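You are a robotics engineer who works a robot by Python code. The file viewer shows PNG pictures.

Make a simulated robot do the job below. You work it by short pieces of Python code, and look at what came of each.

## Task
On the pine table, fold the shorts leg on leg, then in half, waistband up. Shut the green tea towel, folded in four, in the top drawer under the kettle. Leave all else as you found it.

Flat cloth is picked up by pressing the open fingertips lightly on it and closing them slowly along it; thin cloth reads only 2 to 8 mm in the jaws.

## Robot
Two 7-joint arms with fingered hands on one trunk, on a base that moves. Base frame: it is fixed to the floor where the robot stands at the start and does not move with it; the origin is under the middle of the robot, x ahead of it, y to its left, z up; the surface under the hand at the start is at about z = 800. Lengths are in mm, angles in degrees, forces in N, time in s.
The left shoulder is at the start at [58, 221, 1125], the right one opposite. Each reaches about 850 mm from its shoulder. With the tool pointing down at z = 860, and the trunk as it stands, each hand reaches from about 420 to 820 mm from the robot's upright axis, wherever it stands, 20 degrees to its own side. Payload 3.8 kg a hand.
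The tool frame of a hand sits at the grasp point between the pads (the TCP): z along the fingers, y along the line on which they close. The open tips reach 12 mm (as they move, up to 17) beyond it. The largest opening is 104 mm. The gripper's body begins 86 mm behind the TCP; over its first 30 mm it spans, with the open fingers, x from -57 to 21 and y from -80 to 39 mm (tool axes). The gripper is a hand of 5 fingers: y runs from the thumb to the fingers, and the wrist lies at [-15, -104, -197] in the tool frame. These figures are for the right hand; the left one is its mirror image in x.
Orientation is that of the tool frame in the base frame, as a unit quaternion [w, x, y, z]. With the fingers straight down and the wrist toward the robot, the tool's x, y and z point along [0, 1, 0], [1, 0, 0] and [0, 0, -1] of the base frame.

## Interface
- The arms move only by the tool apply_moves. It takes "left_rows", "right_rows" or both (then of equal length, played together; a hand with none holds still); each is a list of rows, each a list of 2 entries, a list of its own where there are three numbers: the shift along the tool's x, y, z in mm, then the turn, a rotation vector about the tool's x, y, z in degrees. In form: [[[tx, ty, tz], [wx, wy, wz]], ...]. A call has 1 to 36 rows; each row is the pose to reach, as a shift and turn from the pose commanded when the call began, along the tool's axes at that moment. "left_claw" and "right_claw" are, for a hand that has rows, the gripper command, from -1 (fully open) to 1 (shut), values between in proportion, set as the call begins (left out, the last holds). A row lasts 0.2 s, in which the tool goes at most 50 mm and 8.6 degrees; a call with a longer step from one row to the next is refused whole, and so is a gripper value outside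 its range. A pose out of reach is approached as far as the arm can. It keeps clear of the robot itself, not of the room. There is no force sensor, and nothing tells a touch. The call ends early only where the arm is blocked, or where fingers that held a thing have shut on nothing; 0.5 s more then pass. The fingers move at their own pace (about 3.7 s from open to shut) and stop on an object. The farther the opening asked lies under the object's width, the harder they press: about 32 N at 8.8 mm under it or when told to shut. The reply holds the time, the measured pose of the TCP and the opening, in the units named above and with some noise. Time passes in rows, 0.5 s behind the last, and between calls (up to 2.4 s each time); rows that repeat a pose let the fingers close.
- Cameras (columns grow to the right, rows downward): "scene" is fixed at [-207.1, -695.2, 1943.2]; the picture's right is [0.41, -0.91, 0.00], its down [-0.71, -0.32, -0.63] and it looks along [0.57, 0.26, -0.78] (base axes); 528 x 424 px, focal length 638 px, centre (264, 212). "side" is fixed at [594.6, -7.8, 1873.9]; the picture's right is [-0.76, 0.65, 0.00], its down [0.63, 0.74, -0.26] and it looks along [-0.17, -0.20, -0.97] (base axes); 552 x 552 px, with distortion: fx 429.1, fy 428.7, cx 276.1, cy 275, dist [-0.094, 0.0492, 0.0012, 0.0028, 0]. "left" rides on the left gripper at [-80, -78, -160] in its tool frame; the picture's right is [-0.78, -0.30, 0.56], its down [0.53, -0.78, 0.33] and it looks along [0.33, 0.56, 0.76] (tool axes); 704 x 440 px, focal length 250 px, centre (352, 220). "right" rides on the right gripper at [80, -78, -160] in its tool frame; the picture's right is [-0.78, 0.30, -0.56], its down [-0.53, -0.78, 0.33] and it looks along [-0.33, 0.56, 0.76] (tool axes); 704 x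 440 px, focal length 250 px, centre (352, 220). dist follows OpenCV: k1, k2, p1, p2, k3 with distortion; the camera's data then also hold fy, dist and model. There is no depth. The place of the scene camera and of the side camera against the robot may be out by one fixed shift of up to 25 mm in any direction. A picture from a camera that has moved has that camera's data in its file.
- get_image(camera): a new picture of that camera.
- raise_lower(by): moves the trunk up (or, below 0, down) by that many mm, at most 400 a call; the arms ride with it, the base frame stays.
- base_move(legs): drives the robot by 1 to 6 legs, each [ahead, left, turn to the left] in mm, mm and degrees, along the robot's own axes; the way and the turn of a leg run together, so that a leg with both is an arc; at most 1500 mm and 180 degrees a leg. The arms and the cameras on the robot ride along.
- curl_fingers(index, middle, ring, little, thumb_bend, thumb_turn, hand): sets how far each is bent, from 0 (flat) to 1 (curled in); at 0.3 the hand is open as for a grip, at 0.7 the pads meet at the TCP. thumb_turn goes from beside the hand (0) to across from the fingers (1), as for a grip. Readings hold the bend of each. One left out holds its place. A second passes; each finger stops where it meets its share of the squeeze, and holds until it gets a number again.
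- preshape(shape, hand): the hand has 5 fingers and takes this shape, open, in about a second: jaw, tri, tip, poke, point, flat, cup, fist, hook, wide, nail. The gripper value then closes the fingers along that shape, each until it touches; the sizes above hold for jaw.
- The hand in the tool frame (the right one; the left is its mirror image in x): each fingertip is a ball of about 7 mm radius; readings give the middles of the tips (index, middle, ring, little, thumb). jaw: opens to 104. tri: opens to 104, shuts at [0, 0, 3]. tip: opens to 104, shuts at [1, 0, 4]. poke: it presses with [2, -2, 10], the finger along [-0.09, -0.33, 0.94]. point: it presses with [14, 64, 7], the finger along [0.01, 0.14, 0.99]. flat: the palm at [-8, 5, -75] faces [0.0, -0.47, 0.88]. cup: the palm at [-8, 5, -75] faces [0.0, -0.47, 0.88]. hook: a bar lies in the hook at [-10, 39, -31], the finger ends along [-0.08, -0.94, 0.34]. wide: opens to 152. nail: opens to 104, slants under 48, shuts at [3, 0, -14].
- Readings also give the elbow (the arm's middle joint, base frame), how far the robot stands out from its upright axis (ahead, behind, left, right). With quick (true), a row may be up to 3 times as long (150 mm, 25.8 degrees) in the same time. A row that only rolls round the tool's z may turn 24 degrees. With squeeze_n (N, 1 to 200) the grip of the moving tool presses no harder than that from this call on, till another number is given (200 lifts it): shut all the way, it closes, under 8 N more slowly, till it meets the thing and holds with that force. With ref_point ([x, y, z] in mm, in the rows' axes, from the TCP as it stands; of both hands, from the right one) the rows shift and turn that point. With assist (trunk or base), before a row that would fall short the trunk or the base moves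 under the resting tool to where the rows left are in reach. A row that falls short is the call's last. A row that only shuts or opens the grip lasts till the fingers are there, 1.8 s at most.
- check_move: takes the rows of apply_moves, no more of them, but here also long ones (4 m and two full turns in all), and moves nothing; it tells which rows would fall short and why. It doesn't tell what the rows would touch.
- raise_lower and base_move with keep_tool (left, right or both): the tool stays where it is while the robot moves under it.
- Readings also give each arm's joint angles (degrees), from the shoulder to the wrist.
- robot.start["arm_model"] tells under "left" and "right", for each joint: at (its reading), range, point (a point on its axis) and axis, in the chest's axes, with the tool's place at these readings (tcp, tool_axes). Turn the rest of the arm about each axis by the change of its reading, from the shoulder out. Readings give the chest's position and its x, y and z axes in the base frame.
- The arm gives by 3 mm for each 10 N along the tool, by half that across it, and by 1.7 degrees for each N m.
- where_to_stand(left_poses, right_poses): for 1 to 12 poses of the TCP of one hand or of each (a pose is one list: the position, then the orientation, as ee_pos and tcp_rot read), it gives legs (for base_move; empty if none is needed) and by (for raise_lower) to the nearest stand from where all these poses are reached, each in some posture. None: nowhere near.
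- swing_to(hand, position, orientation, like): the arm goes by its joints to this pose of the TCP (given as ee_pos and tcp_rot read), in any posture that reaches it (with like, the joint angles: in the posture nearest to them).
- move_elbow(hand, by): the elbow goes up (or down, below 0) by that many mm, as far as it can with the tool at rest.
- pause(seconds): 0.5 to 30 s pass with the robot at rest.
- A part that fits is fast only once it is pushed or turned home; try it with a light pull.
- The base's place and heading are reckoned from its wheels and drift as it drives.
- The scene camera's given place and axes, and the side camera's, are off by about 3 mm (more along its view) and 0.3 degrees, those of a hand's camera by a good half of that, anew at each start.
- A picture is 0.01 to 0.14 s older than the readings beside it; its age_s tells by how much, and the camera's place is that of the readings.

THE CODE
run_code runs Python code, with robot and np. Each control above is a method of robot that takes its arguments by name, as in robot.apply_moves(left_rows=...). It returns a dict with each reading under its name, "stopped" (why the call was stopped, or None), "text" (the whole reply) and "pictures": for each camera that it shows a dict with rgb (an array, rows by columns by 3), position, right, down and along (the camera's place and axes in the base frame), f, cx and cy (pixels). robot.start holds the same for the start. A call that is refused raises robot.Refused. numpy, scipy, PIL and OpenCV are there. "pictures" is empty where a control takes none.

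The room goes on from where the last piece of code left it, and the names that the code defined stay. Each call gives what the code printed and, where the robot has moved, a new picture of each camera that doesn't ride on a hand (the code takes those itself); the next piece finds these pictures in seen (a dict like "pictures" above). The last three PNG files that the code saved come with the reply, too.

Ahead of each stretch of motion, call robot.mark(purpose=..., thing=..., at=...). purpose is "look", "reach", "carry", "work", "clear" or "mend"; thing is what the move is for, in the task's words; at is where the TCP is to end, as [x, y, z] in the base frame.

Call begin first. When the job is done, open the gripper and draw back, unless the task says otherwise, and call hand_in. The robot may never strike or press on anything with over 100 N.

Request:
begin()

```text
The code runs in /workdir/runs/start0.
t: 0.0
left_ee_pos: [491.4, -88.6, 1005.4]
left_tcp_rot: [0.0, 0.706, 0.708, 0.001]
left_grip_width: 103.7
left_shape: jaw
left_bend: [0.3, 0.3, 0.3, 0.3, 0.3, 0.97]
left_fingertips: [[-5.9, 58.2, 2.8], [10.8, 59.2, 4.3], [27.3, 59.3, -0.2], [43.3, 56.4, -18.3], [-0.2, -58.7, 1.7]]
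left_joint angles: [102.7, 11.0, -80.4, 99.0, 57.3, -96.9, 83.2]
left_elbow: [349.0, 247.8, 1146.0]
right_ee_pos: [407.5, -438.2, 936.1]
right_tcp_rot: [0.0, 0.709, 0.705, -0.001]
right_grip_width: 103.7
right_shape: jaw
right_bend: [0.3, 0.3, 0.3, 0.3, 0.3, 0.97]
right_fingertips: [[5.5, 58.2, 3.2], [-10.7, 58.4, 4.2], [-28.1, 59.0, -0.2], [-43.1, 57.1, -19.0], [0.1, -59.1, 1.9]]
right_joint angles: [-10.8, 52.2, 43.5, 125.7, 62.7, -86.4, 7.0]
right_elbow: [21.0, -464.1, 964.1]
trunk travel left (down, up): [-205.0, 252.0]
robot x, y, heading: [-3.6, 1.4, 0.2]
stands out: [560.0, 320.0, 300.0, 530.0]
chest position: [18.4, -0.2, 1131.1]
chest axes: [[0.9861, 0.0001, -0.166], [0.0, 1.0, 0.0001], [0.166, -0.0001, 0.9861]]
at 0 s; pictures: scene, side
```

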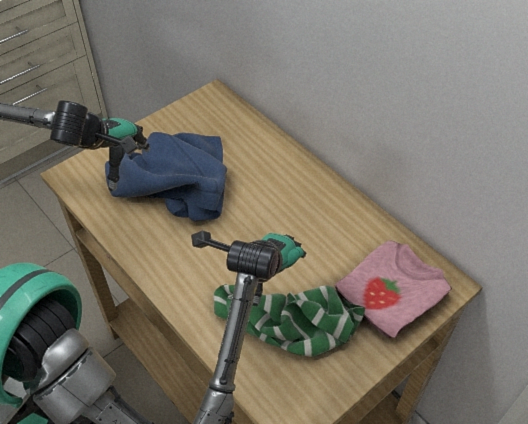

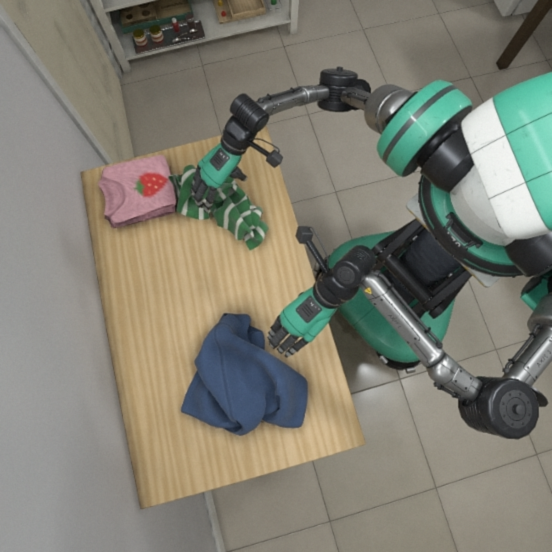

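```python
import numpy as np, cv2
from PIL import Image
print(robot.start.keys())
for k,v in robot.start.items():
    if k not in('pictures','text'): print(k, v)
P={}
for c in ['scene','side','left','right']:
    r=robot.get_image(camera=c)
    p=r['pictures'][c]; P[c]=p
    print(c,{k:v for k,v in p.items() if k!='rgb'})
def up(a,s): return cv2.resize(a,None,fx=s,fy=s,interpolation=cv2.INTER_CUBIC)
Image.fromarray(up(P['scene']['rgb'],2.5)).save('scene.png')
Image.fromarray(up(P['side']['rgb'],2.3)).save('side.png')
Image.fromarray(up(np.vstack([P['left']['rgb'],P['right']['rgb']]),1.5)).save('hands.png')
```

```text
dict_keys(['stopped', 'text', 't', 'left_ee_pos', 'left_tcp_rot', 'left_grip_width', 'left_shape', 'left_bend', 'left_fingertips', 'left_joint angles', 'left_elbow', 'right_ee_pos', 'right_tcp_rot', 'right_grip_width', 'right_shape', 'right_bend', 'right_fingertips', 'right_joint angles', 'right_elbow', 'trunk travel left (down, up)', 'robot x, y, heading', 'stands out', 'chest position', 'chest axes', 'pictures', 'arm_model'])
stopped None
t 0.0
left_ee_pos [491.4, -88.6, 1005.4]
left_tcp_rot [0.0, 0.706, 0.708, 0.001]
left_grip_width 103.7
left_shape jaw
left_bend [0.3, 0.3, 0.3, 0.3, 0.3, 0.97]
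left_fingertips [[-5.9, 58.2, 2.8], [10.8, 59.2, 4.3], [27.3, 59.3, -0.2], [43.3, 56.4, -18.3], [-0.2, -58.7, 1.7]]
left_joint angles [102.7, 11.0, -80.4, 99.0, 57.3, -96.9, 83.2]
left_elbow [349.0, 247.8, 1146.0]
right_ee_pos [407.5, -438.2, 936.1]
right_tcp_rot [0.0, 0.709, 0.705, -0.001]
right_grip_width 103.7
right_shape jaw
right_bend [0.3, 0.3, 0.3, 0.3, 0.3, 0.97]
right_fingertips [[5.5, 58.2, 3.2], [-10.7, 58.4, 4.2], [-28.1, 59.0, -0.2], [-43.1, 57.1, -19.0], [0.1, -59.1, 1.9]]
right_joint angles [-10.8, 52.2, 43.5, 125.7, 62.7, -86.4, 7.0]
right_elbow [21.0, -464.1, 964.1]
trunk travel left (down, up) [-205.0, 252.0]
robot x, y, heading [-3.6, 1.4, 0.2]
stands out [560.0, 320.0, 300.0, 530.0]
chest position [18.4, -0.2, 1131.1]
chest axes [[0.9861, 0.0001, -0.166], [0.0, 1.0, 0.0001], [0.166, -0.0001, 0.9861]]
arm_model {'left': {'at': [102.67, 10.98, -80.4, 98.95, 57.26, -96.95, 83.25], 'range': [[-66.0, 170.0], [-23.0, 147.0], [-147.0, 147.0], [2.0, 144.0], [-164.0, 164.0], [-115.0, 115.0], [-172.0, 172.0]], 'point': [[39.7, 152.2, 0.2], [39.7, 221.2, 0.2], [123.6, 237.9, 19.1], [323.7, 248.2, 69.2], [351.9, 145.9, 94.1], [351.0, -74.0, 131.5], [391.0, -73.8, 93.8]], 'axis': [[0.0, -1.0, 0.0001], [-0.2196, 0.0001, 0.9756], [-0.9577, -0.1905, -0.2156], [0.2475, -0.1638, -0.9549], [0.0043, 0.9858, -0.168], [-0.681, -0.1201, -0.7223], [-0.7274, -0.0026, 0.6862]], 'slides': [False, False, False, False, False, False, False], 'tcp': [487.1, -88.5, -45.4], 'tool_axes': [[-0.0037, 1.0, -0.0001], [0.9858, 0.0036, 0.1679], [0.1679, 0.0006, -0.9858]]}, 'right': {'at': [-10.78, 52.15, 43.54, 125.66, 62.69, -86.44, 6.97], 'range': [[-66.0, 170.0], [-23.0, 147.0], [-147.0, 147.0], [2.0, 144.0], [-164.0, 164.0], [-115.0, 115.0], [-172.0, 172.0]], 'point': [[39.7, -151.9, 0.2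], [39.7, -221.0, 0.3], [29.7, -290.2, -52.5], [30.3, -464.1, -163.9], [118.0, -478.1, -100.6], [280.3, -452.0, 50.0], [320.2, -452.3, 12.2]], 'axis': [[0.0, -1.0, 0.0001], [-0.9824, 0.0, 0.1868], [-0.1146, -0.7897, -0.6026], [-0.5699, -0.4446, 0.691], [0.7279, 0.117, 0.6756], [0.0772, -0.9931, 0.0887], [0.7251, -0.0052, -0.6886]], 'slides': [False, False, False, False, False, False, False], 'tcp': [415.9, -438.0, -127.3], 'tool_axes': [[0.0064, 1.0, -0.0008], [0.9863, -0.0061, 0.1647], [0.1647, -0.0018, -0.9863]]}}
scene {'position': array([-207.1, -695.2, 1943.2]), 'right': array([ 0.4123, -0.911 ,  0.    ]), 'down': array([-0.708 , -0.3204, -0.6293]), 'along': array([ 0.5733,  0.2595, -0.7771]), 'f': 637.8, 'cx': 264.0, 'cy': 212.0, 'age_s': 0.025}
side {'position': array([ 594.6,   -7.8, 1873.9]), 'right': array([-0.7617,  0.648 ,  0.    ]), 'down': array([ 0.6262,  0.736 , -0.2573]), 'along': array([-0.1667, -0.1959, -0.9663]), 'f': 429.1, 'cx': 276.1, 'cy': 275.0, 'fy': 428.7, 'dist': array([-0.094 ,  0.0492,  0.0012,  0.0028,  0.    ]), 'model': 'radial', 'age_s': 0.052}
left {'position': array([ 414.1, -168.2, 1164.7]), 'right': array([-0.291 , -0.7772, -0.5578]), 'down': array([-0.7774,  0.5319, -0.3357]), 'along': array([ 0.5577,  0.3359, -0.759 ]), 'f': 250.0, 'cx': 352.0, 'cy': 220.0, 'age_s': 0.042}
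right {'position': array([ 329.5, -357.5, 1096.3]), 'right': array([ 0.2908, -0.7765,  0.559 ]), 'down': array([-0.7799, -0.5308, -0.3317]), 'along': array([ 0.5543, -0.3395, -0.7599]), 'f': 250.0, 'cx': 352.0, 'cy': 220.0, 'age_s': 0.05}
at 0 s; pictures: scene.png, side.png, hands.png
```

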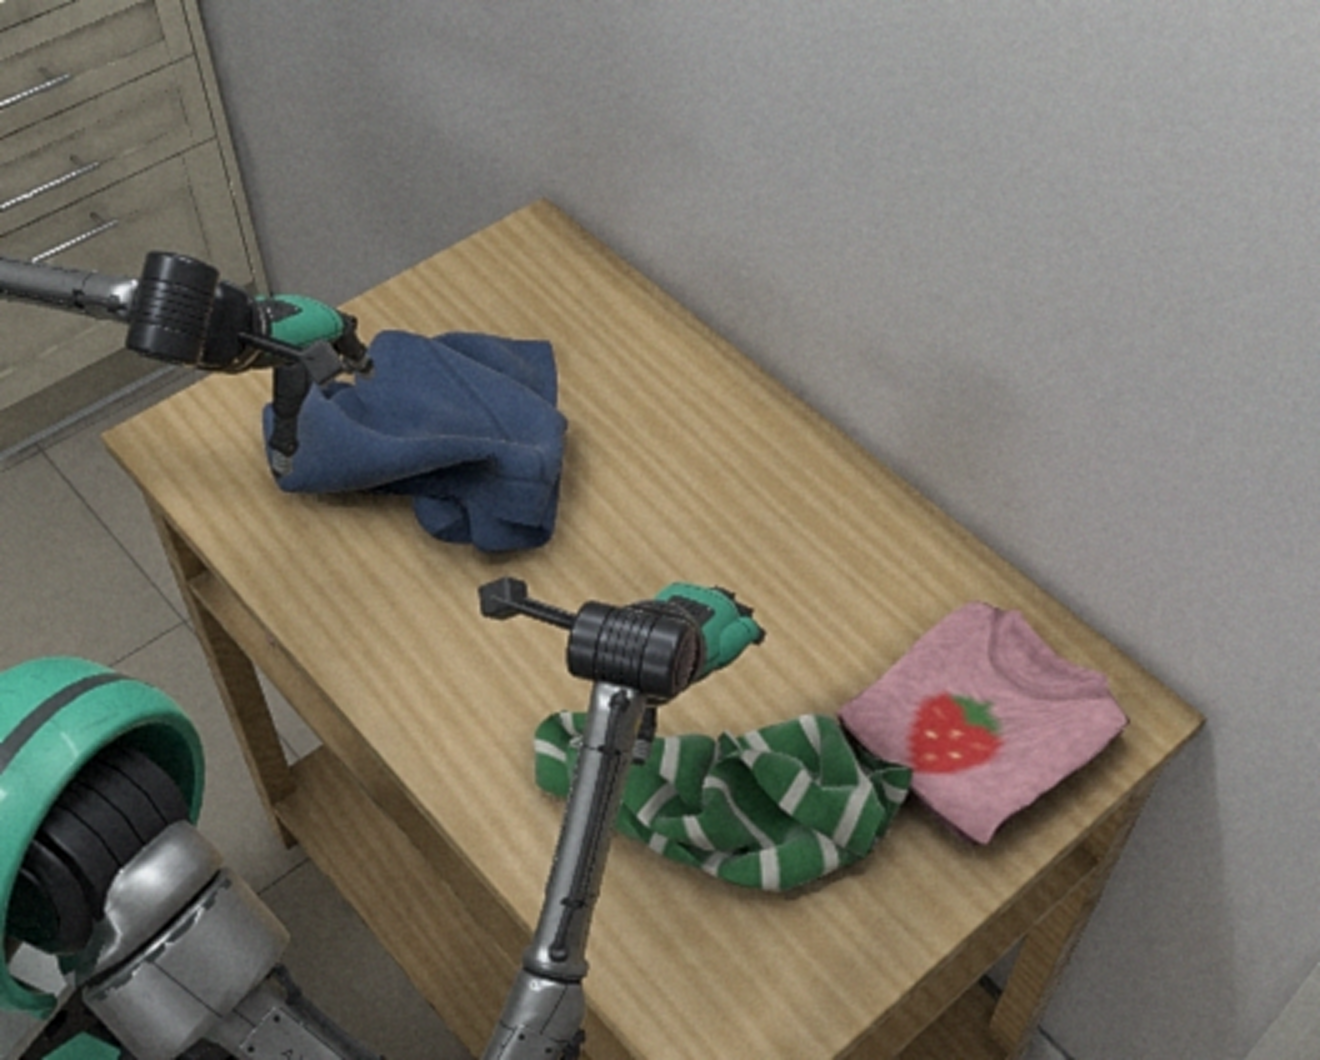

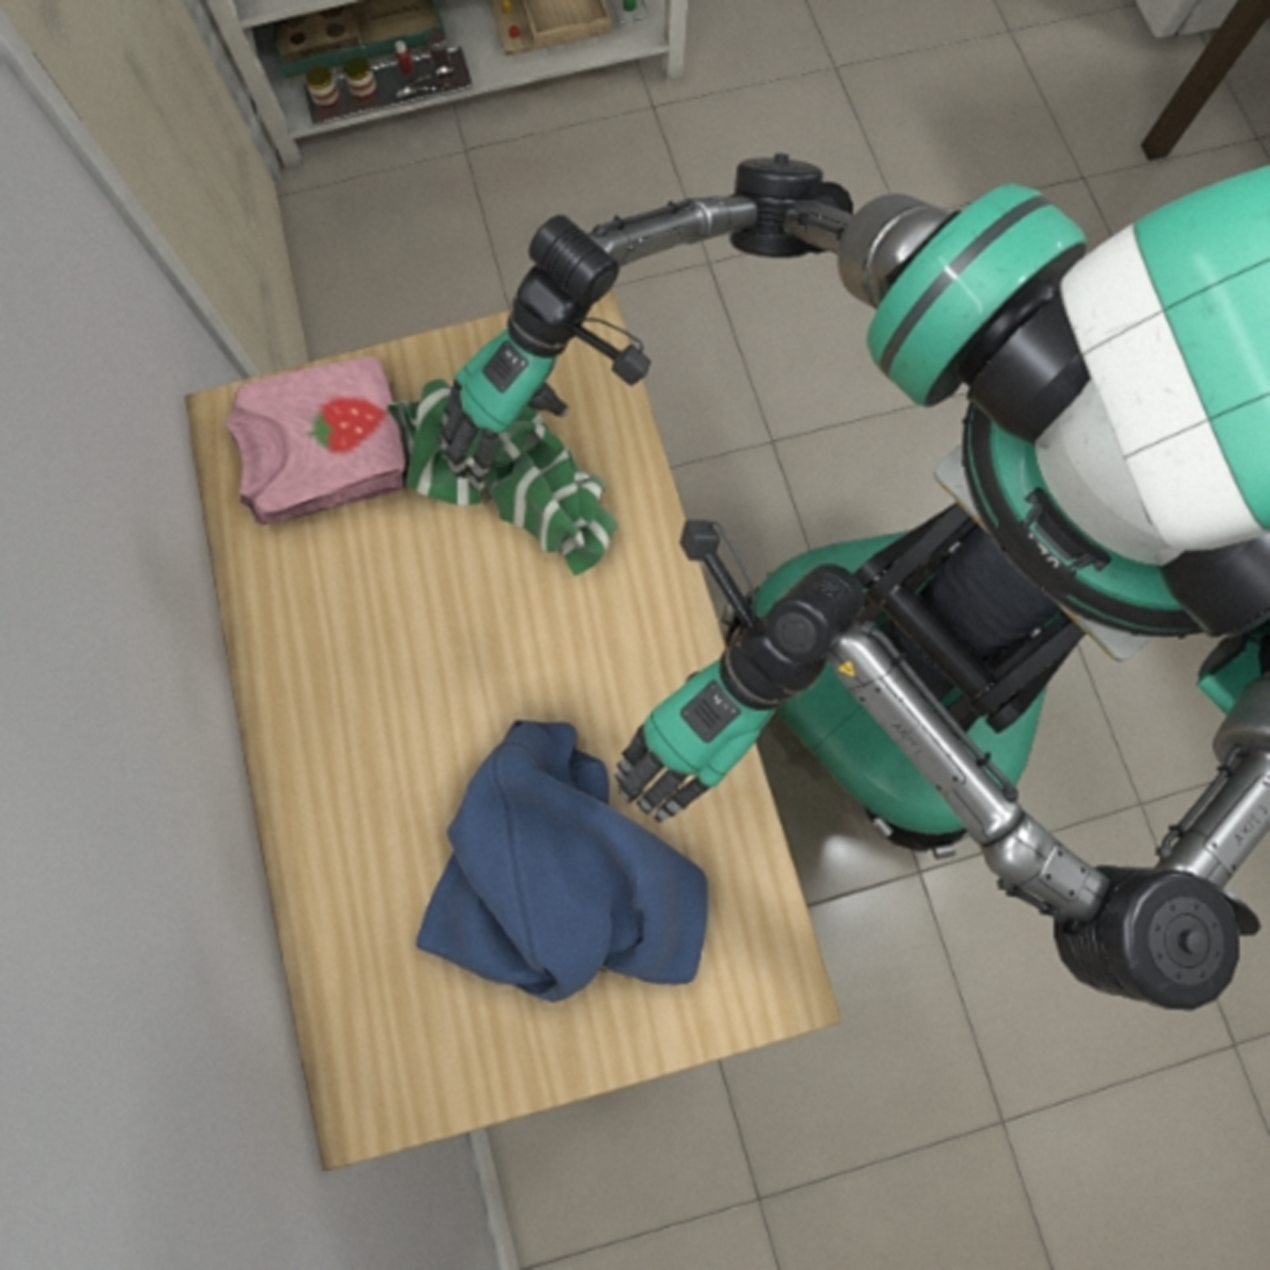

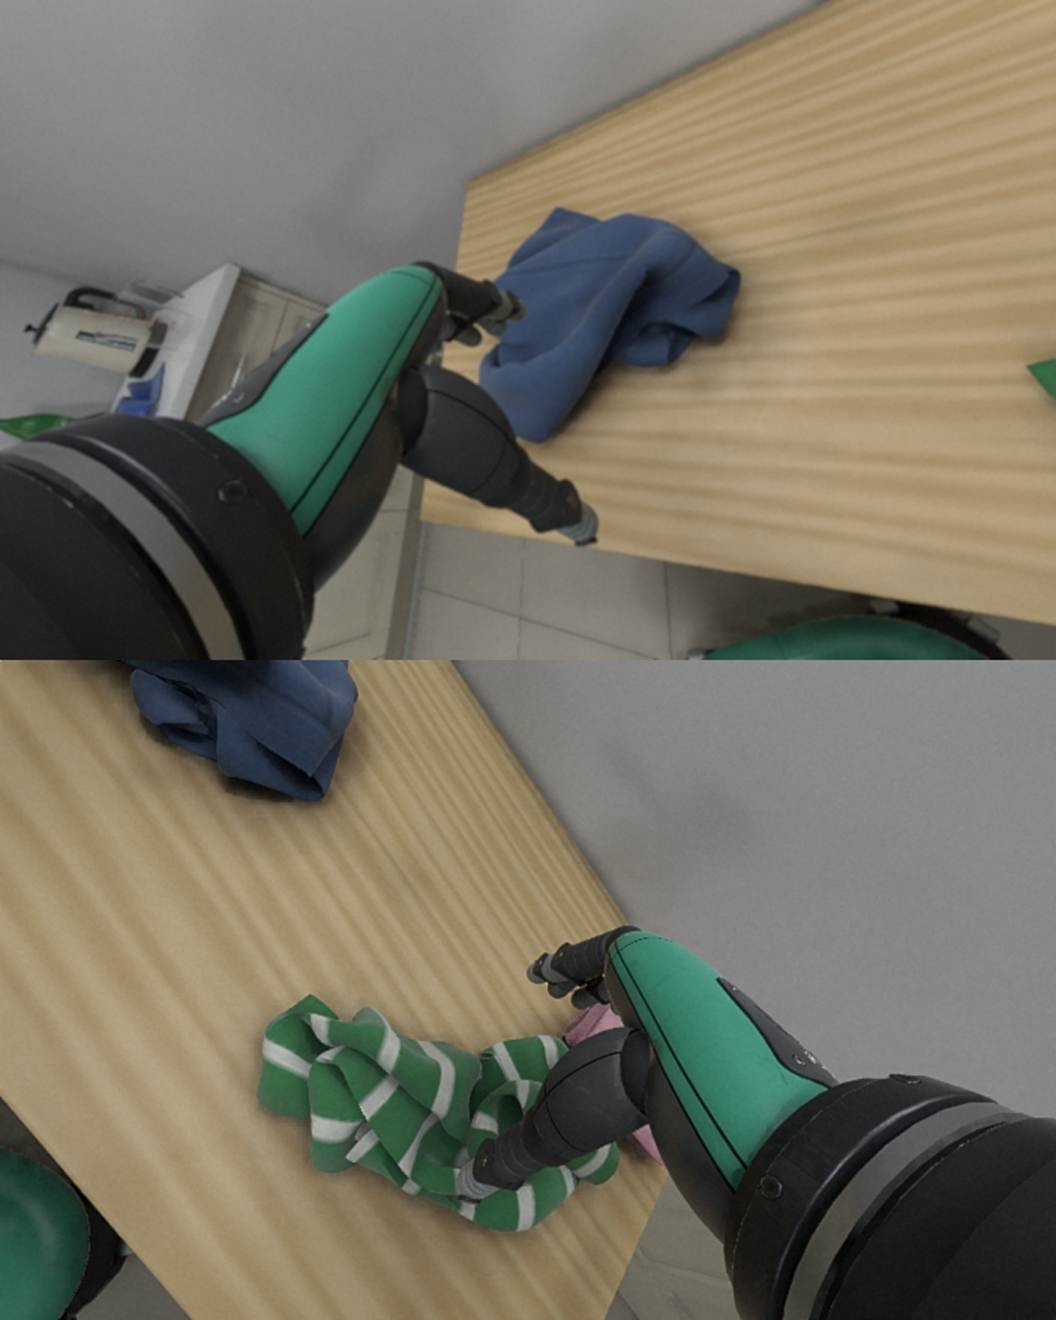

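```python
from scipy.spatial.transform import Rotation as Rot, Slerp
def ray(p,u,v):
    if 'dist' in p:
        K=np.array([[p['f'],0,p['cx']],[0,p['fy'],p['cy']],[0,0,1.]])
        x,y=cv2.undistortPoints(np.array([[[u,v]]],float),K,np.array(p['dist']))[0,0]
    else:
        x,y=(u-p['cx'])/p['f'],(v-p['cy'])/p['f']
    d=x*np.array(p['right'])+y*np.array(p['down'])+np.array(p['along'])
    return np.array(p['position'],float),d/np.linalg.norm(d)
def onz(p,u,v,z):
    o,d=ray(p,u,v); return o+d*(z-o[2])/d[2]
def proj(p,X):
    X=np.asarray(X,float); d=X-np.array(p['position'])
    z=d@np.array(p['along']); x=d@np.array(p['right'])/z; y=d@np.array(p['down'])/z
    fy=p.get('fy',p['f'])
    if 'dist' in p:
        k1,k2,p1,p2,k3=p['dist']; r2=x*x+y*y; s=1+k1*r2+k2*r2*r2+k3*r2**3
        x,y=x*s+2*p1*x*y+p2*(r2+2*x*x), y*s+p1*(r2+2*y*y)+2*p2*x*y
    u=p['f']*x+p['cx']; v=fy*y+p['cy']
    u=np.where(z>0,u,-1e4); v=np.where(z>0,v,-1e4)
    return np.stack([u,v],-1)
def tri(obs):
    A=np.zeros((3,3));b=np.zeros(3);L=[]
    for p,u,v in obs:
        o,d=ray(p,u,v);M=np.eye(3)-np.outer(d,d);A+=M;b+=M@o;L.append((o,M))
    X=np.linalg.solve(A,b)
    return X.round(1),[round(float(np.linalg.norm(M@(X-o))),1) for o,M in L]
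sc,sd,lf,rt=P['scene'],P['side'],P['left'],P['right']
print('far-left',tri([(sc,543/2.5,198/2.5),(sd,325/2.3,1169/2.3),(lf,470/1.5,181/1.5)]))
print('near-left',tri([(sc,101/2.5,435/2.5),(sd,839/2.3,1021/2.3),(lf,421/1.5,520/1.5)]))
print('far-right',tri([(sc,1206/2.5,718/2.5),(sd,185/2.3,396/2.3)]))
for z in (790,800,810):
    print(z,[onz(sd,u/2.3,v/2.3,z).round() for u,v in [(325,1169),(839,1021),(185,396),(612,290)]])
    print(z,[onz(sc,u/2.5,v/2.5,z).round() for u,v in [(543,198),(101,435),(1206,718)]])
    print(z,[onz(lf,u/1.5,v/1.5,z).round() for u,v in [(470,181),(421,520)]])
```

```text
far-left (array([1009. ,   -4.6,  809.5]), [3.1, 2.8, 4.4])
near-left (array([523.4, 226.5, 800.3]), [3.6, 4.9, 8.2])
far-right (array([ 637.5, -815.8,  803.3]), [0.3, 0.3])
790 [array([1017.,   -2.,  790.]), array([518., 229., 790.]), array([ 638., -826.,  790.]), array([ 138., -590.,  790.])]
790 [array([1025.,    6.,  790.]), array([527., 237., 790.]), array([ 648., -817.,  790.])]
790 [array([1047.,    2.,  790.]), array([534., 234., 790.])]
800 [array([1013.,   -2.,  800.]), array([519., 227., 800.]), array([ 637., -818.,  800.]), array([ 143., -584.,  800.])]
800 [array([1015.,    0.,  800.]), array([521., 229., 800.]), array([ 640., -816.,  800.])]
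800 [array([1031.,   -3.,  800.]), array([531., 224., 800.])]
810 [array([1009.,   -2.,  810.]), array([519., 225., 810.]), array([ 637., -810.,  810.]), array([ 147., -579.,  810.])]
810 [array([1004.,   -6.,  810.]), array([514., 221., 810.]), array([ 633., -815.,  810.])]
810 [array([1014.,   -7.,  810.]), array([528., 213., 810.])]
at 0 s; pictures: none, as the robot has not moved
```

```python
TH=np.radians(-24.7); O=np.array([331.5,-179.,0]); U=np.array([np.cos(TH),np.sin(TH),0]); V=np.array([-np.sin(TH),np.cos(TH),0]); Z=np.array([0,0,1.])
RT=np.stack([U,V,Z],1)
def T2B(p): return O+RT@np.asarray(p,float)
def B2T(p): return RT.T@(np.asarray(p,float)-O)
def snap(c,n=6):
    acc=None
    for i in range(n):
        p=robot.get_image(camera=c)['pictures'][c]
        acc=p['rgb'].astype(float) if acc is None else acc+p['rgb']
    p=dict(p); p['rgb']=(acc/n).clip(0,255).astype(np.uint8); return p
def gam(a,g=0.7): return (255*(a/255.)**g).astype(np.uint8)
def ortho(p,z=805,u=(-60,600),v=(-500,500),s=1.3,grid=True,g=0.8):
    us=np.arange(u[1],u[0],-1/s); vs=np.arange(v[1],v[0],-1/s)
    VV,UU=np.meshgrid(vs,us)
    X=O+UU[...,None]*U+VV[...,None]*V+z*Z
    m=proj(p,X).astype(np.float32)
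    im=gam(cv2.remap(p['rgb'],m[...,0],m[...,1],cv2.INTER_CUBIC),g).copy()
    if grid:
        for a in range(int(np.ceil(u[0]/50))*50,int(u[1]),50):
            for b in range(int(np.ceil(v[0]/50))*50,int(v[1]),50):
                x,y=int((v[1]-b)*s),int((u[1]-a)*s)
                cv2.circle(im,(x,y),2 if (a%100==0 and b%100==0) else 1,(255,0,0),-1)
            cv2.putText(im,str(a),(2,int((u[1]-a)*s)+4),0,0.45,(255,255,0),1)
        for b in range(int(np.ceil(v[0]/50))*50,int(v[1]),50):
            cv2.putText(im,str(b),(int((v[1]-b)*s)-14,12),0,0.42,(255,255,0),1)
    return im
def crop(p,x0,y0,x1,y1,s,g=0.7):
    im=gam(cv2.resize(p['rgb'][y0:y1,x0:x1],None,fx=s,fy=s,interpolation=cv2.INTER_CUBIC),g).copy()
    for x in range((x0//20+1)*20,x1,20):
        cv2.putText(im,str(x),(int((x-x0+.5)*s)-12,12),0,0.4,(255,255,0),1); cv2.line(im,(int((x-x0+.5)*s),14),(int((x-x0+.5)*s),20),(255,255,0))
    for y in range((y0//20+1)*20,y1,20):
        cv2.putText(im,str(y),(8,int((y-y0+.5)*s)+4),0,0.4,(255,255,0),1); cv2.line(im,(0,int((y-y0+.5)*s)),(6,int((y-y0+.5)*s)),(255,255,0))
    return im
def save(n,*ims,ax=1):
    if len(ims)>1:
        o=1-ax; m=max(i.shape[o] for i in ims)
        ims=[np.pad(i,[(0,m-i.shape[0] if o==0 else 0),(0,m-i.shape[1] if o==1 else 0),(0,0)]) for i in ims]
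    Image.fromarray(np.concatenate(ims,ax)).save(n+'.png')
for c in P: P[c]=snap(c,10)
sc,sd,lf,rt=P['scene'],P['side'],P['left'],P['right']
save('o',ortho(sd,820))
save('a',crop(sd,170,300,320,450,5,0.55),crop(sc,95,115,245,235,5,0.55))
save('b',crop(lf,300,120,510,310,4,0.55),crop(rt,70,0,260,110,4,0.55))
```

```text
at 0 s; pictures: o.png, a.png, b.png
```

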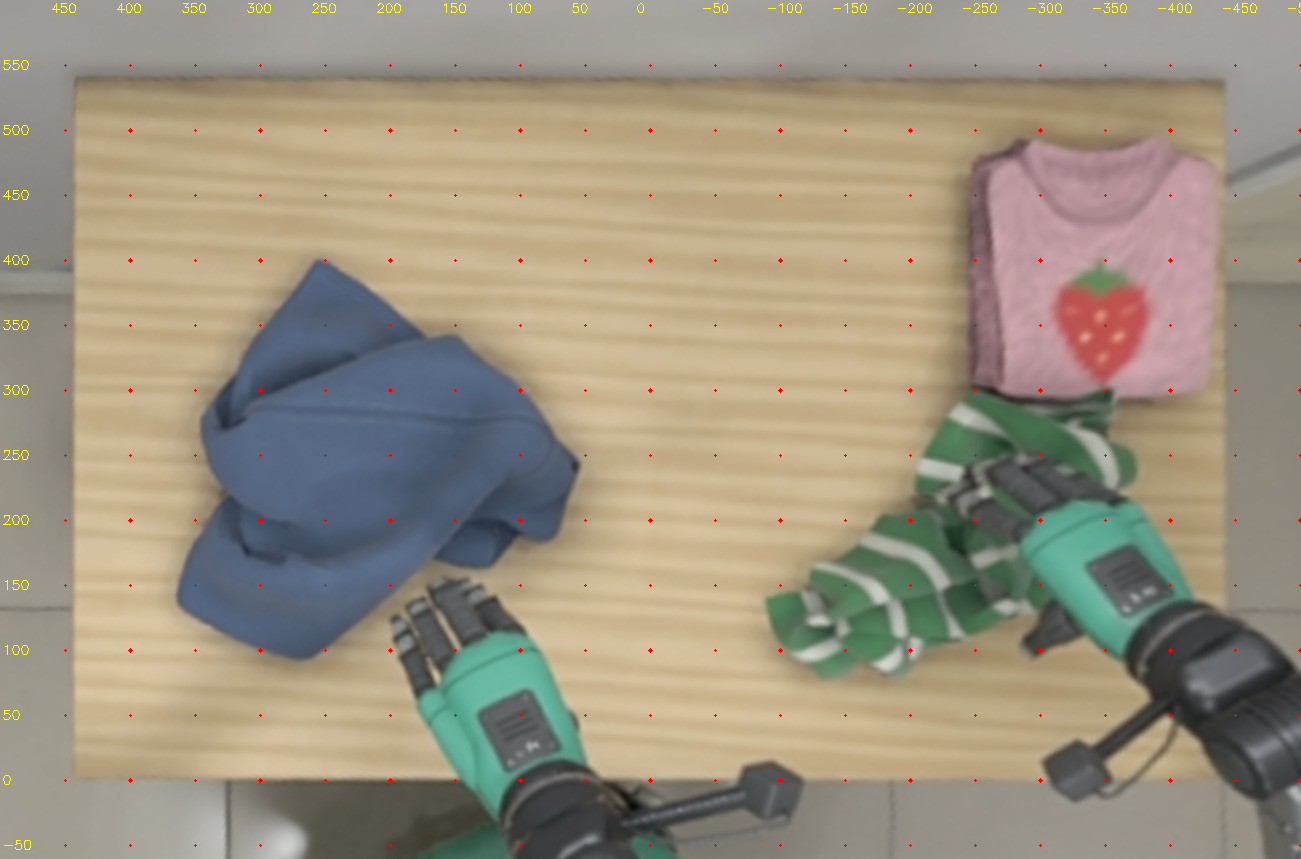

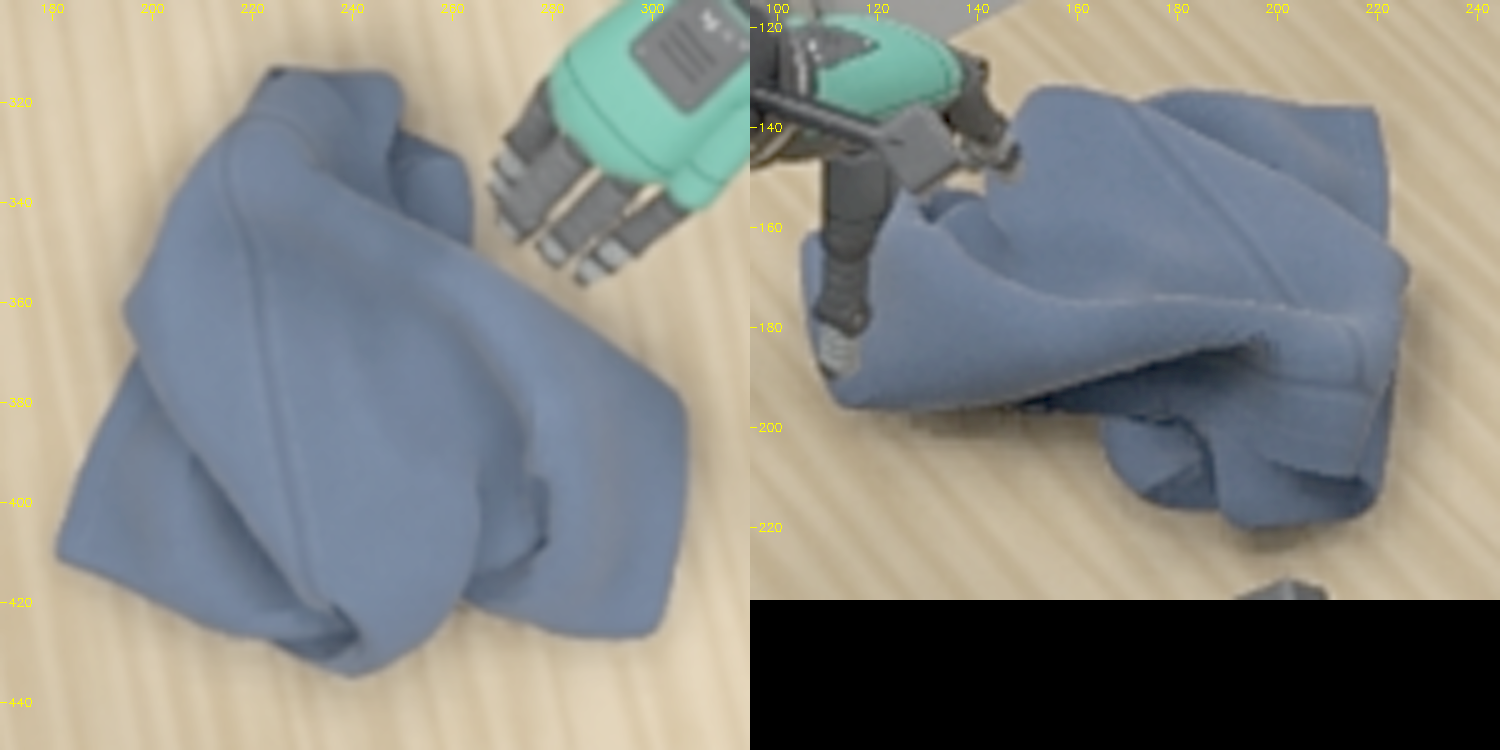

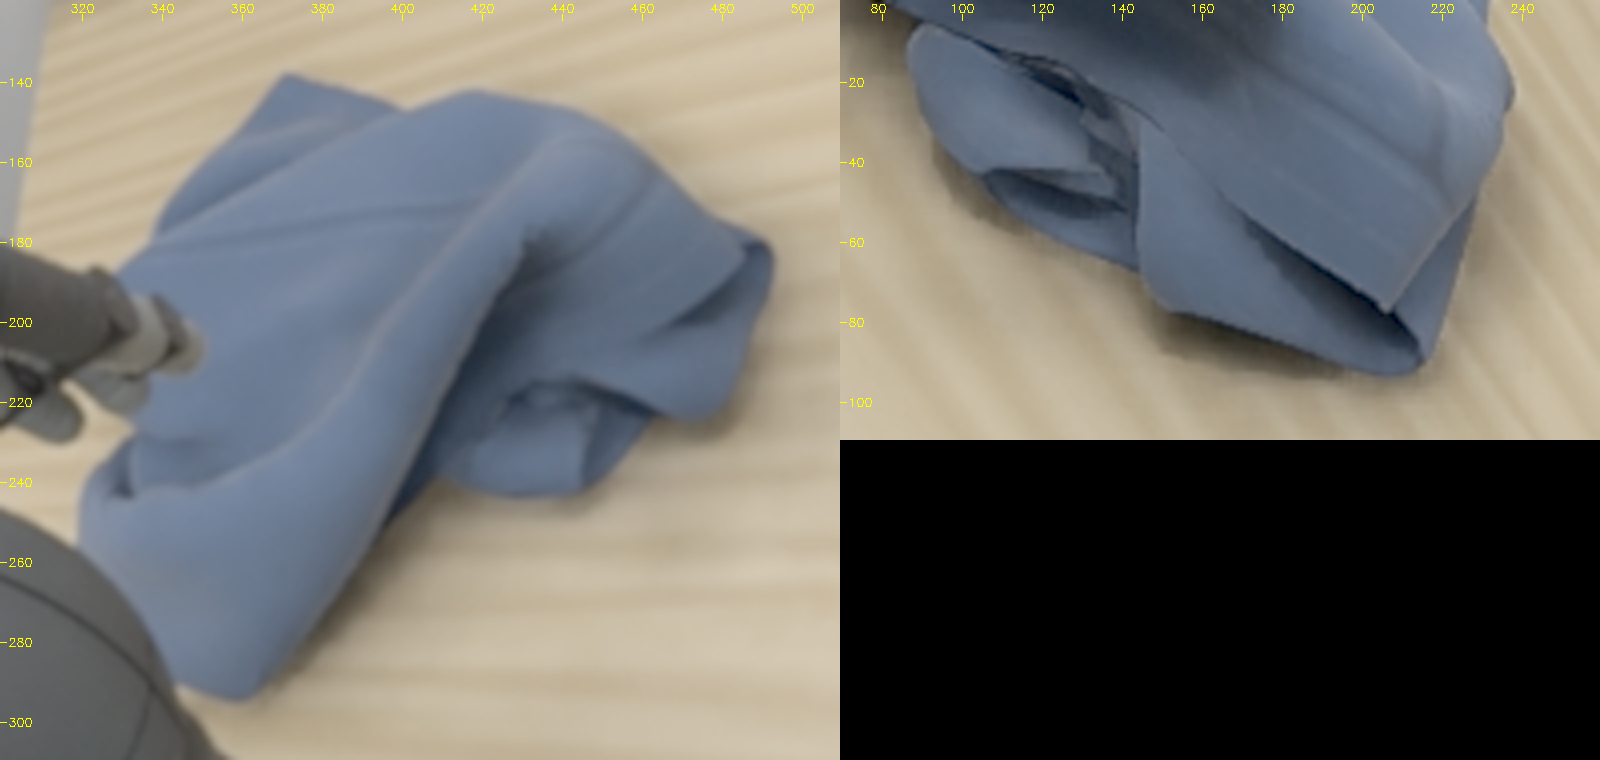

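```python
for nm,(u,v) in dict(a=(900,845),b=(950,850),c=(870,820),d=(800,760),e=(755,610),f=(800,555),g=(1030,760)).items():
    print(nm,[ (onz(sd,u/2.3,v/2.3,z)[:2].round(),B2T(onz(sd,u/2.3,v/2.3,z))[:2].round()) for z in (60,250)])
# table leg, shelf
print('leg foot',B2T(onz(sc,290/2.5,848/2.5,0)).round())
# cabinet plinth
print('cab',[B2T(onz(sc,u/2.5,v/2.5,0)).round() for u,v in [(0,468),(170,385)]])
print('cab',[B2T(onz(lf,u/1.5,v/1.5,0)).round() for u,v in [(430,525),(415,655)]])
save('a',crop(sc,0,0,140,200,5,0.8),crop(lf,0,150,240,310,4,0.7))
save('b',crop(rt,150,200,450,400,4,0.7))
save('c',crop(sd,160,150,280,260,6,0.7),crop(sc,200,265,380,370,5,0.7))
```

```text
a [(array([175., 239.]), array([-317.,  314.])), (array([219., 213.]), array([-267.,  309.]))]
b [(array([112., 306.]), array([-402.,  348.])), (array([162., 273.]), array([-343.,  340.]))]
c [(array([185., 171.]), array([-279.,  257.])), (array([228., 152.]), array([-232.,  258.]))]
d [(array([208.,   7.]), array([-190.,  117.])), (array([248.,   5.]), array([-153.,  133.]))]
e [(array([  78., -261.]), array([-196., -180.])), (array([ 132., -234.]), array([-158., -134.]))]
f [(array([ -64., -287.]), array([-315., -263.])), (array([   5., -257.]), array([-264., -208.]))]
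g [(array([-119.,  287.]), array([-604.,  236.])), (array([-44., 256.]), array([-523.,  239.]))]
leg foot [ 18. 405.  -0.]
cab [array([  35., 1292.,    0.]), array([ 338., 1277.,    0.])]
cab [array([-125., 1282.,    0.]), array([-533., 1266.,    0.])]
at 0 s; pictures: a.png, b.png, c.png
```

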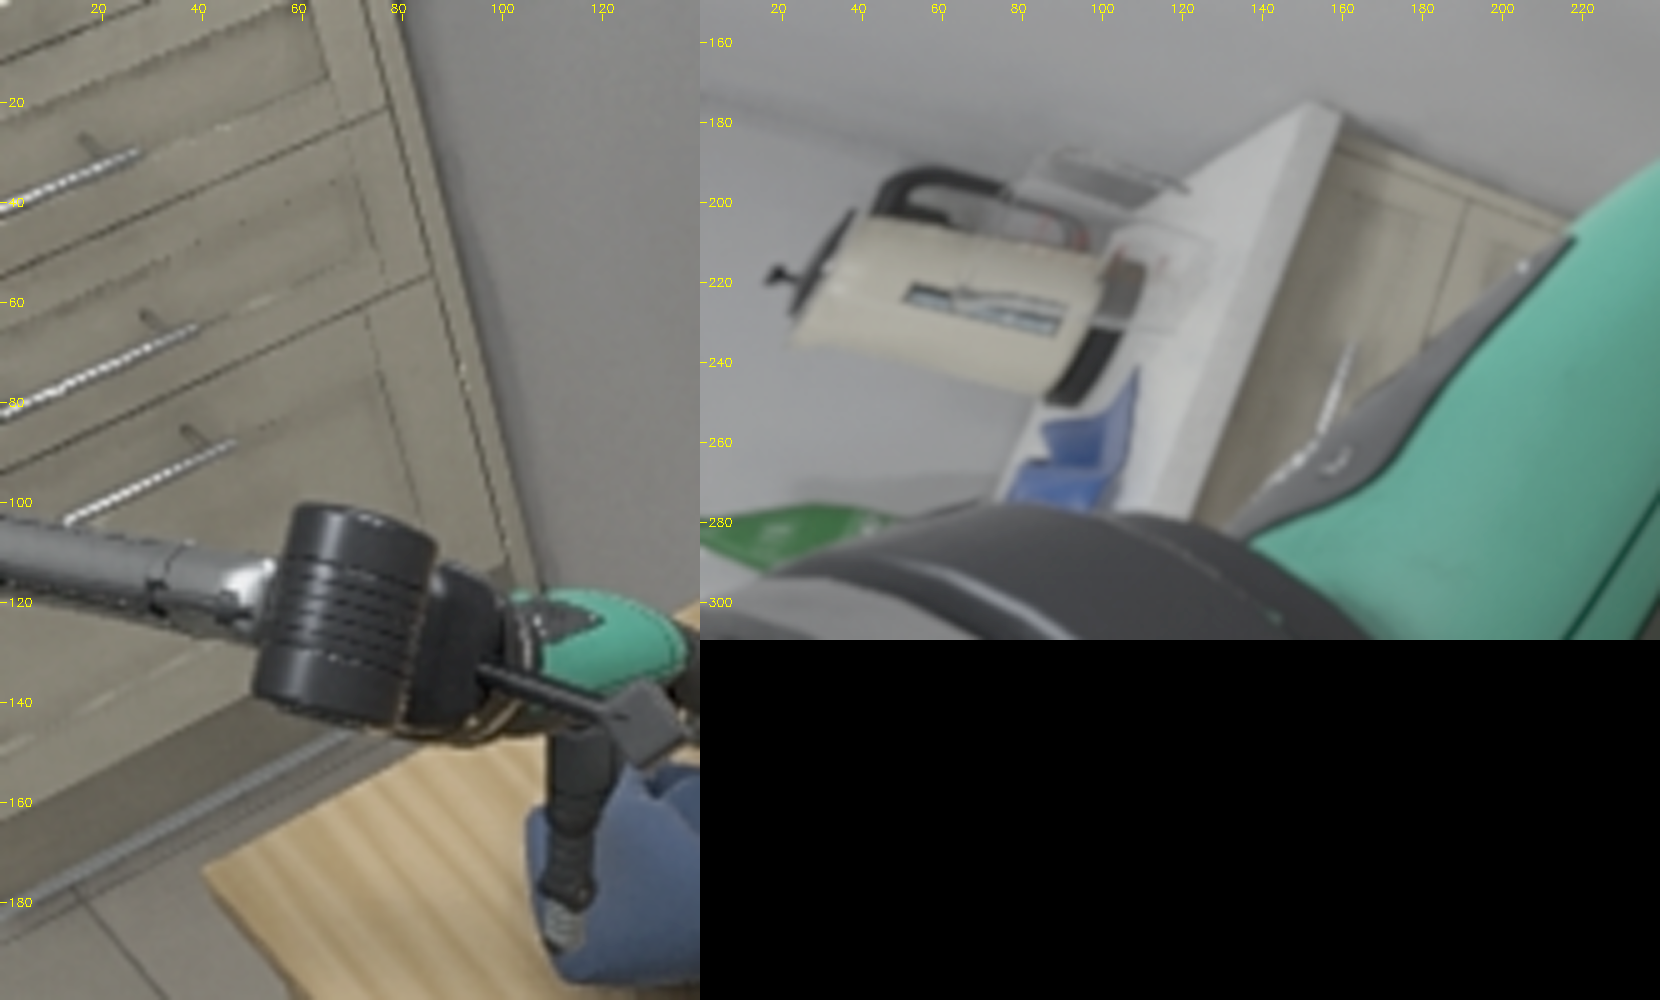

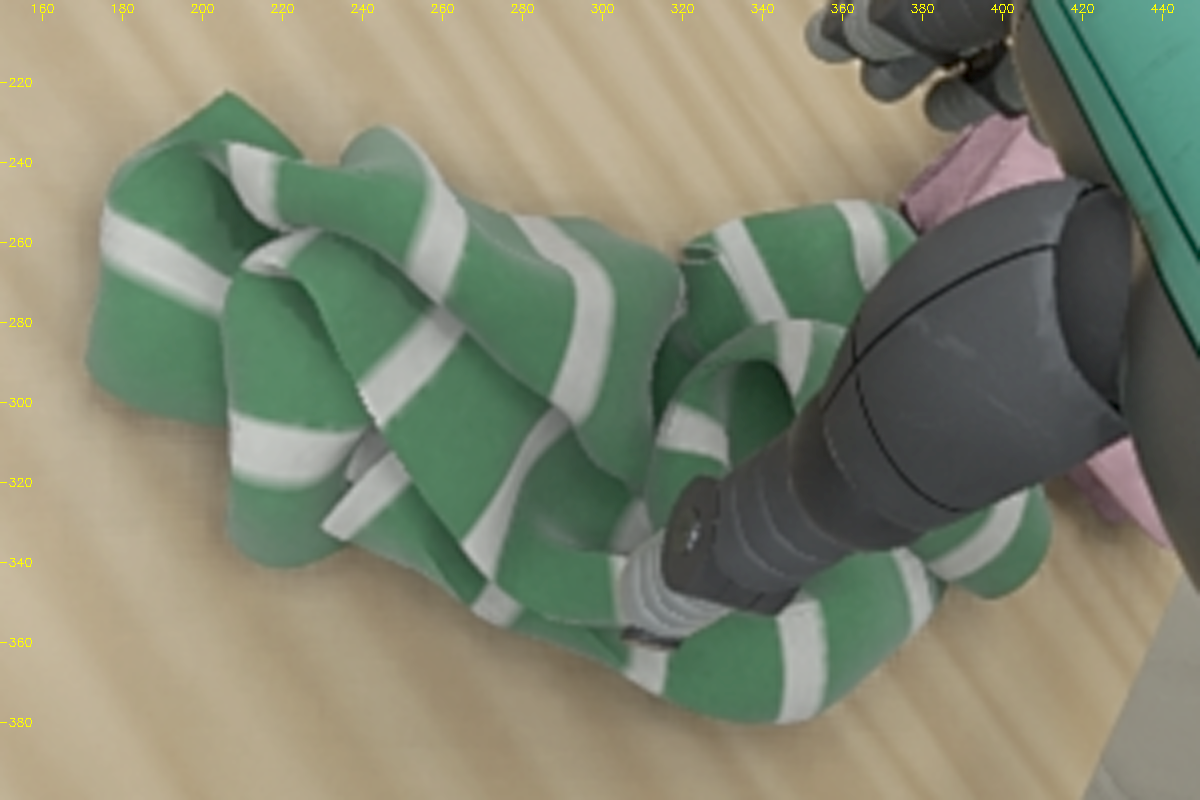

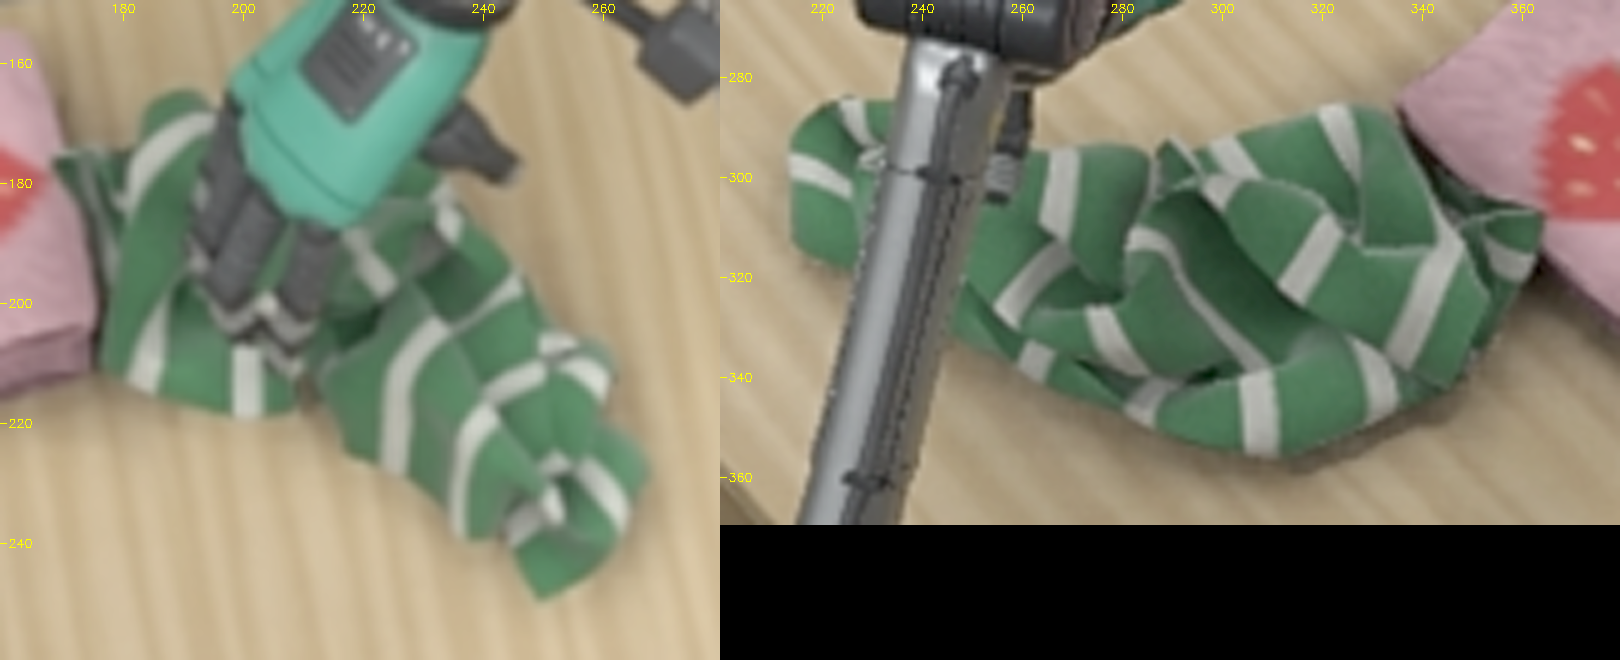

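```python
from scipy.interpolate import PchipInterpolator
R0=np.array([[0,1,0],[1,0,0],[0,0,-1.]]).T
def ori(yaw=0,tilt=0,roll=0):
    # in the table frame; yaw to the left, tilt>0 fingers point forward, roll>0 fingers point to the hand's left
    return Rot.from_euler('z',yaw,degrees=True).as_matrix()@Rot.from_euler('y',-tilt,degrees=True).as_matrix()@Rot.from_euler('x',roll,degrees=True).as_matrix()@R0
def q2R(q): return Rot.from_quat([q[1],q[2],q[3],q[0]]).as_matrix()
def R2q(R): x,y,z,w=Rot.from_matrix(R).as_quat(); return [float(w),float(x),float(y),float(z)]
S={'r':robot.start}; CMD={}
def meas(h,r=None):
    r=r or S['r']; return B2T(r[h+'_ee_pos']),RT.T@q2R(r[h+'_tcp_rot'])
def sync(hs=('left','right')):
    for h in hs: CMD[h]=meas(h)
sync()
def ypr(R):
    a=Rot.from_matrix(R@R0.T).as_euler('ZYX',degrees=True); return np.array([a[0],-a[1],a[2]]).round(1)
def show(r=None):
    r=r or S['r']
    print('t',r['t'],'stopped',r['stopped'],'base',r['robot x, y, heading'],'chest',r['chest position'])
    for h in('left','right'):
        p,R=meas(h,r); print(' ',h,p.round(1),ypr(R),'cmd',CMD[h][0].round(1),'w',r[h+'_grip_width'],'J',r[h+'_joint angles'],'elb',B2T(r[h+'_elbow']).round())
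def plan(W,v=40,w=7,ease=True,start=None):
    hs=list(W); n=len(W[hs[0]]); pts={};rots={}
    for h in hs:
        s0=(start or CMD)[h]
        ps=[s0[0]];rs=[s0[1]]
        for e in W[h]:
            ps.append(np.asarray(e[0],float) if e[0] is not None else ps[-1])
            o=e[1] if len(e)>1 else None
            rs.append(rs[-1] if o is None else (o if np.shape(o)==(3,3) else ori(*o)))
        pts[h]=np.array(ps);rots[h]=Rot.from_matrix(np.array(rs))
    vs=v if np.ndim(v) else [v]*n
    dt=[max(0.3,max(max(np.linalg.norm(pts[h][i+1]-pts[h][i])/vs[i],np.degrees((rots[h][i+1]*rots[h][i].inv()).magnitude())/w) for h in hs)) for i in range(n)]
    t=np.r_[0,np.cumsum(dt)]
    e=1.0 if ease else 0
    for N in range(int(np.ceil(t[-1]+e)),400):
        wt=np.ones(N)
        if ease and N>=3: wt[0]=0.55; wt[-1]=0.45
        tt=np.minimum(np.cumsum(wt)/wt.sum()*t[-1],t[-1])
        out={};ok=True
        for h in hs:
            pp=PchipInterpolator(t,pts[h])(tt); rr=Slerp(t,rots[h])(tt)
            out[h]=[(pp[i],rr[i].as_matrix()) for i in range(N)]
            st=np.linalg.norm(np.diff(np.vstack([pts[h][:1],pp]),axis=0),axis=1).max()
            if st>48.5: ok=False
        if ok: return out
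def rows(h,seq,base=None):
    p0,Rr=base or CMD[h]
    return [[(Rr.T@(p-p0)).round(2).tolist(),np.degrees(Rot.from_matrix(Rr.T@R).as_rotvec()).round(3).tolist()] for p,R in seq]
def play(out,claw={},**kw):
    N=len(next(iter(out.values())))
    for i in range(0,N,36):
        a={h+'_rows':rows(h,out[h][i:i+36]) for h in out}
        for h in claw: a[h+'_claw']=claw[h]
        r=robot.apply_moves(**a,**kw); S['r']=r
        for h in out: CMD[h]=out[h][i:i+36][-1]
        if r['stopped']:
            print('STOPPED',r['stopped']); sync(list(out)); return r
        bad=[h for h in out if np.linalg.norm(meas(h)[0]-CMD[h][0])>12]
        if bad: print('OFF',bad,r['text'][:600]); return r
    return r
def go(L=None,R=None,lc=None,rc=None,v=40,w=7,ease=True,hold=0,**kw):
    W={}
    if L is not None: W['left']=L
    if R is not None: W['right']=R
    out=plan(W,v,w,ease)
    for h in out: out[h]+= [out[h][-1]]*hold
    claw={h:c for h,c in(('left',lc),('right',rc)) if c is not None}
    return play(out,claw,**kw)
def chk(L=None,R=None,full=False):
    a={}
    for h,W in(('left',L),('right',R)):
        if W is None: continue
        out=plan({h:W},v=45)[h]
        idx=np.unique(np.linspace(0,len(out)-1,min(len(out),36)).round().astype(int))
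        r=robot.check_move(**{h+'_rows':rows(h,[out[i] for i in idx])})
        print(h,len(idx),r['text'] if full else r['text'][:500])
def mark(purpose,thing,at): robot.mark(purpose=purpose,thing=thing,at=T2B(at).round().tolist())
def cw(mm): return float(np.clip(1-2*mm/104,-1,1))
mark('reach','shorts',[220,70,830])
r=robot.base_move(legs=[[18,85,-24.9]],keep_tool='both'); S['r']=r; sync(); show(); print(r['text'])
```

```text
t 4.4 stopped None base [37.9, 77.7, -25.9] chest [51.3, 69.4, 1131.3]
  left [ 108.   141.7 1005.6] [24.3  0.1 -0.2] cmd [ 108.   141.7 1005.6] w 103.7 J [101.1, 27.2, -78.5, 112.4, 58.9, -111.0, 100.6] elb [ -42.  434. 1139.]
  right [ 173.  -211.7  936.2] [23.8 -0.2 -0. ] cmd [ 173.  -211.7  936.2] w 103.7 J [45.6, 57.7, -19.4, 102.5, 68.3, -77.8, -1.5] elb [-207. -356. 1009.]
t: 4.4
left_ee_pos: [488.8, -95.4, 1005.6]
left_tcp_rot: [0.002, 0.71, 0.705, -0.001]
left_grip_width: 103.7
left_shape: jaw
left_bend: [0.3, 0.3, 0.3, 0.3, 0.3, 0.97]
left_fingertips: [[-5.9, 58.2, 2.8], [10.8, 59.2, 4.3], [27.3, 59.3, -0.2], [43.3, 56.4, -18.3], [-0.2, -58.7, 1.7]]
left_joint angles: [101.1, 27.2, -78.5, 112.4, 58.9, -111.0, 100.6]
left_elbow: [474.9, 232.2, 1139.0]
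right_ee_pos: [400.2, -443.6, 936.2]
right_tcp_rot: [-0.001, 0.713, 0.702, -0.001]
right_grip_width: 103.7
right_shape: jaw
right_bend: [0.3, 0.3, 0.3, 0.3, 0.3, 0.97]
right_fingertips: [[5.5, 58.2, 3.2], [-10.7, 58.4, 4.2], [-28.1, 59.0, -0.2], [-43.1, 57.1, -19.0], [0.1, -59.1, 1.9]]
right_joint angles: [45.6, 57.7, -19.4, 102.5, 68.3, -77.8, -1.5]
right_elbow: [-5.0, -416.1, 1009.0]
trunk travel left (down, up): [-205.0, 251.0]
robot x, y, heading: [37.9, 77.7, -25.9]
stands out: [630.0, 360.0, 390.0, 540.0]
chest position: [51.3, 69.4, 1131.3]
chest axes: [[0.8896, -0.4258, -0.1655], [0.4318, 0.902, 0.0003], [0.1491, -0.0717, 0.9862]]
at 4 s; pictures: scene, side
```

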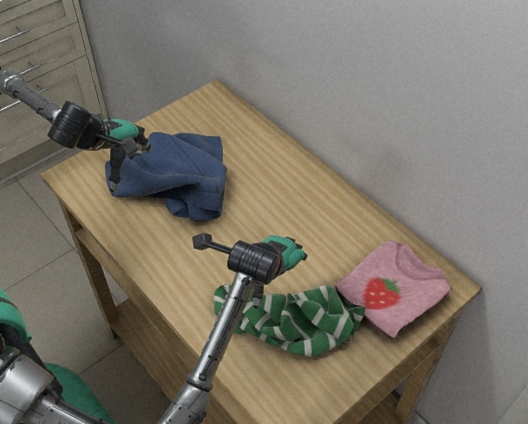

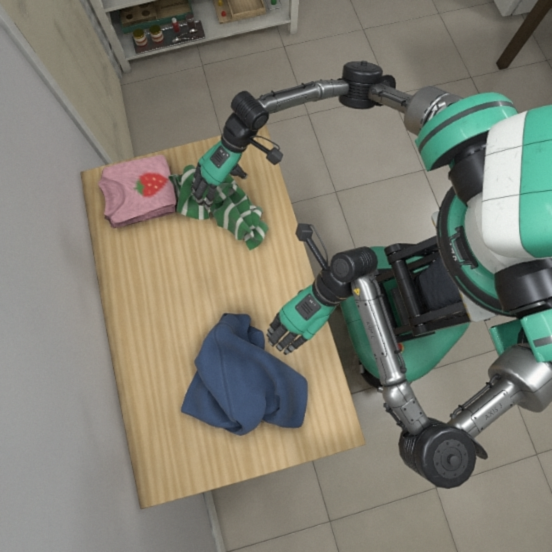

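```python
def tips(h,r=None):
    r=r or S['r']; return np.array(r[h+'_ee_pos'])+np.array(r[h+'_fingertips'])@q2R(r[h+'_tcp_rot']).T
def over(p,s=3,r=None,extra=[],g=0.8,box=None):
    im=gam(up(p['rgb'],s),g).copy()
    def pt(X): return tuple(((proj(p,X)+.5)*s-.5).clip(-1e5,1e5).round().astype(int).tolist())
    for h in('left','right'):
        for X in tips(h,r): cv2.circle(im,pt(X),3,(255,0,0),-1)
    for a in np.arange(0,545,20):
        for b in(-449,449): cv2.circle(im,pt(T2B([a,b,800])),2,(0,0,255),-1)
    for b in np.arange(-449,450,20):
        for a in(0,545): cv2.circle(im,pt(T2B([a,b,800])),2,(0,0,255),-1)
    for X in extra: cv2.circle(im,pt(T2B(X)),4,(255,0,255),-1)
    if box: im=im[int(box[1]*s):int(box[3]*s),int(box[0]*s):int(box[2]*s)]
    return im
def allsnap(n=5,cs=('scene','side','left','right')):
    for c in cs: P[c]=snap(c,n)
    return [P[c] for c in ('scene','side','left','right')]
P0=dict(P)
sc,sd,lf,rt=allsnap()
save('a',over(P0['side'],4,robot.start,box=(160,130,330,380)),over(sd,4,box=(160,130,330,380)))
save('b',over(P0['scene'],4,robot.start,box=(80,100,330,320)),over(sc,4,box=(80,100,330,320)))
save('c',over(lf,1.6),over(rt,1.6),ax=0)
```

```text
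at 4 s; pictures: a.png, b.png, c.png
```

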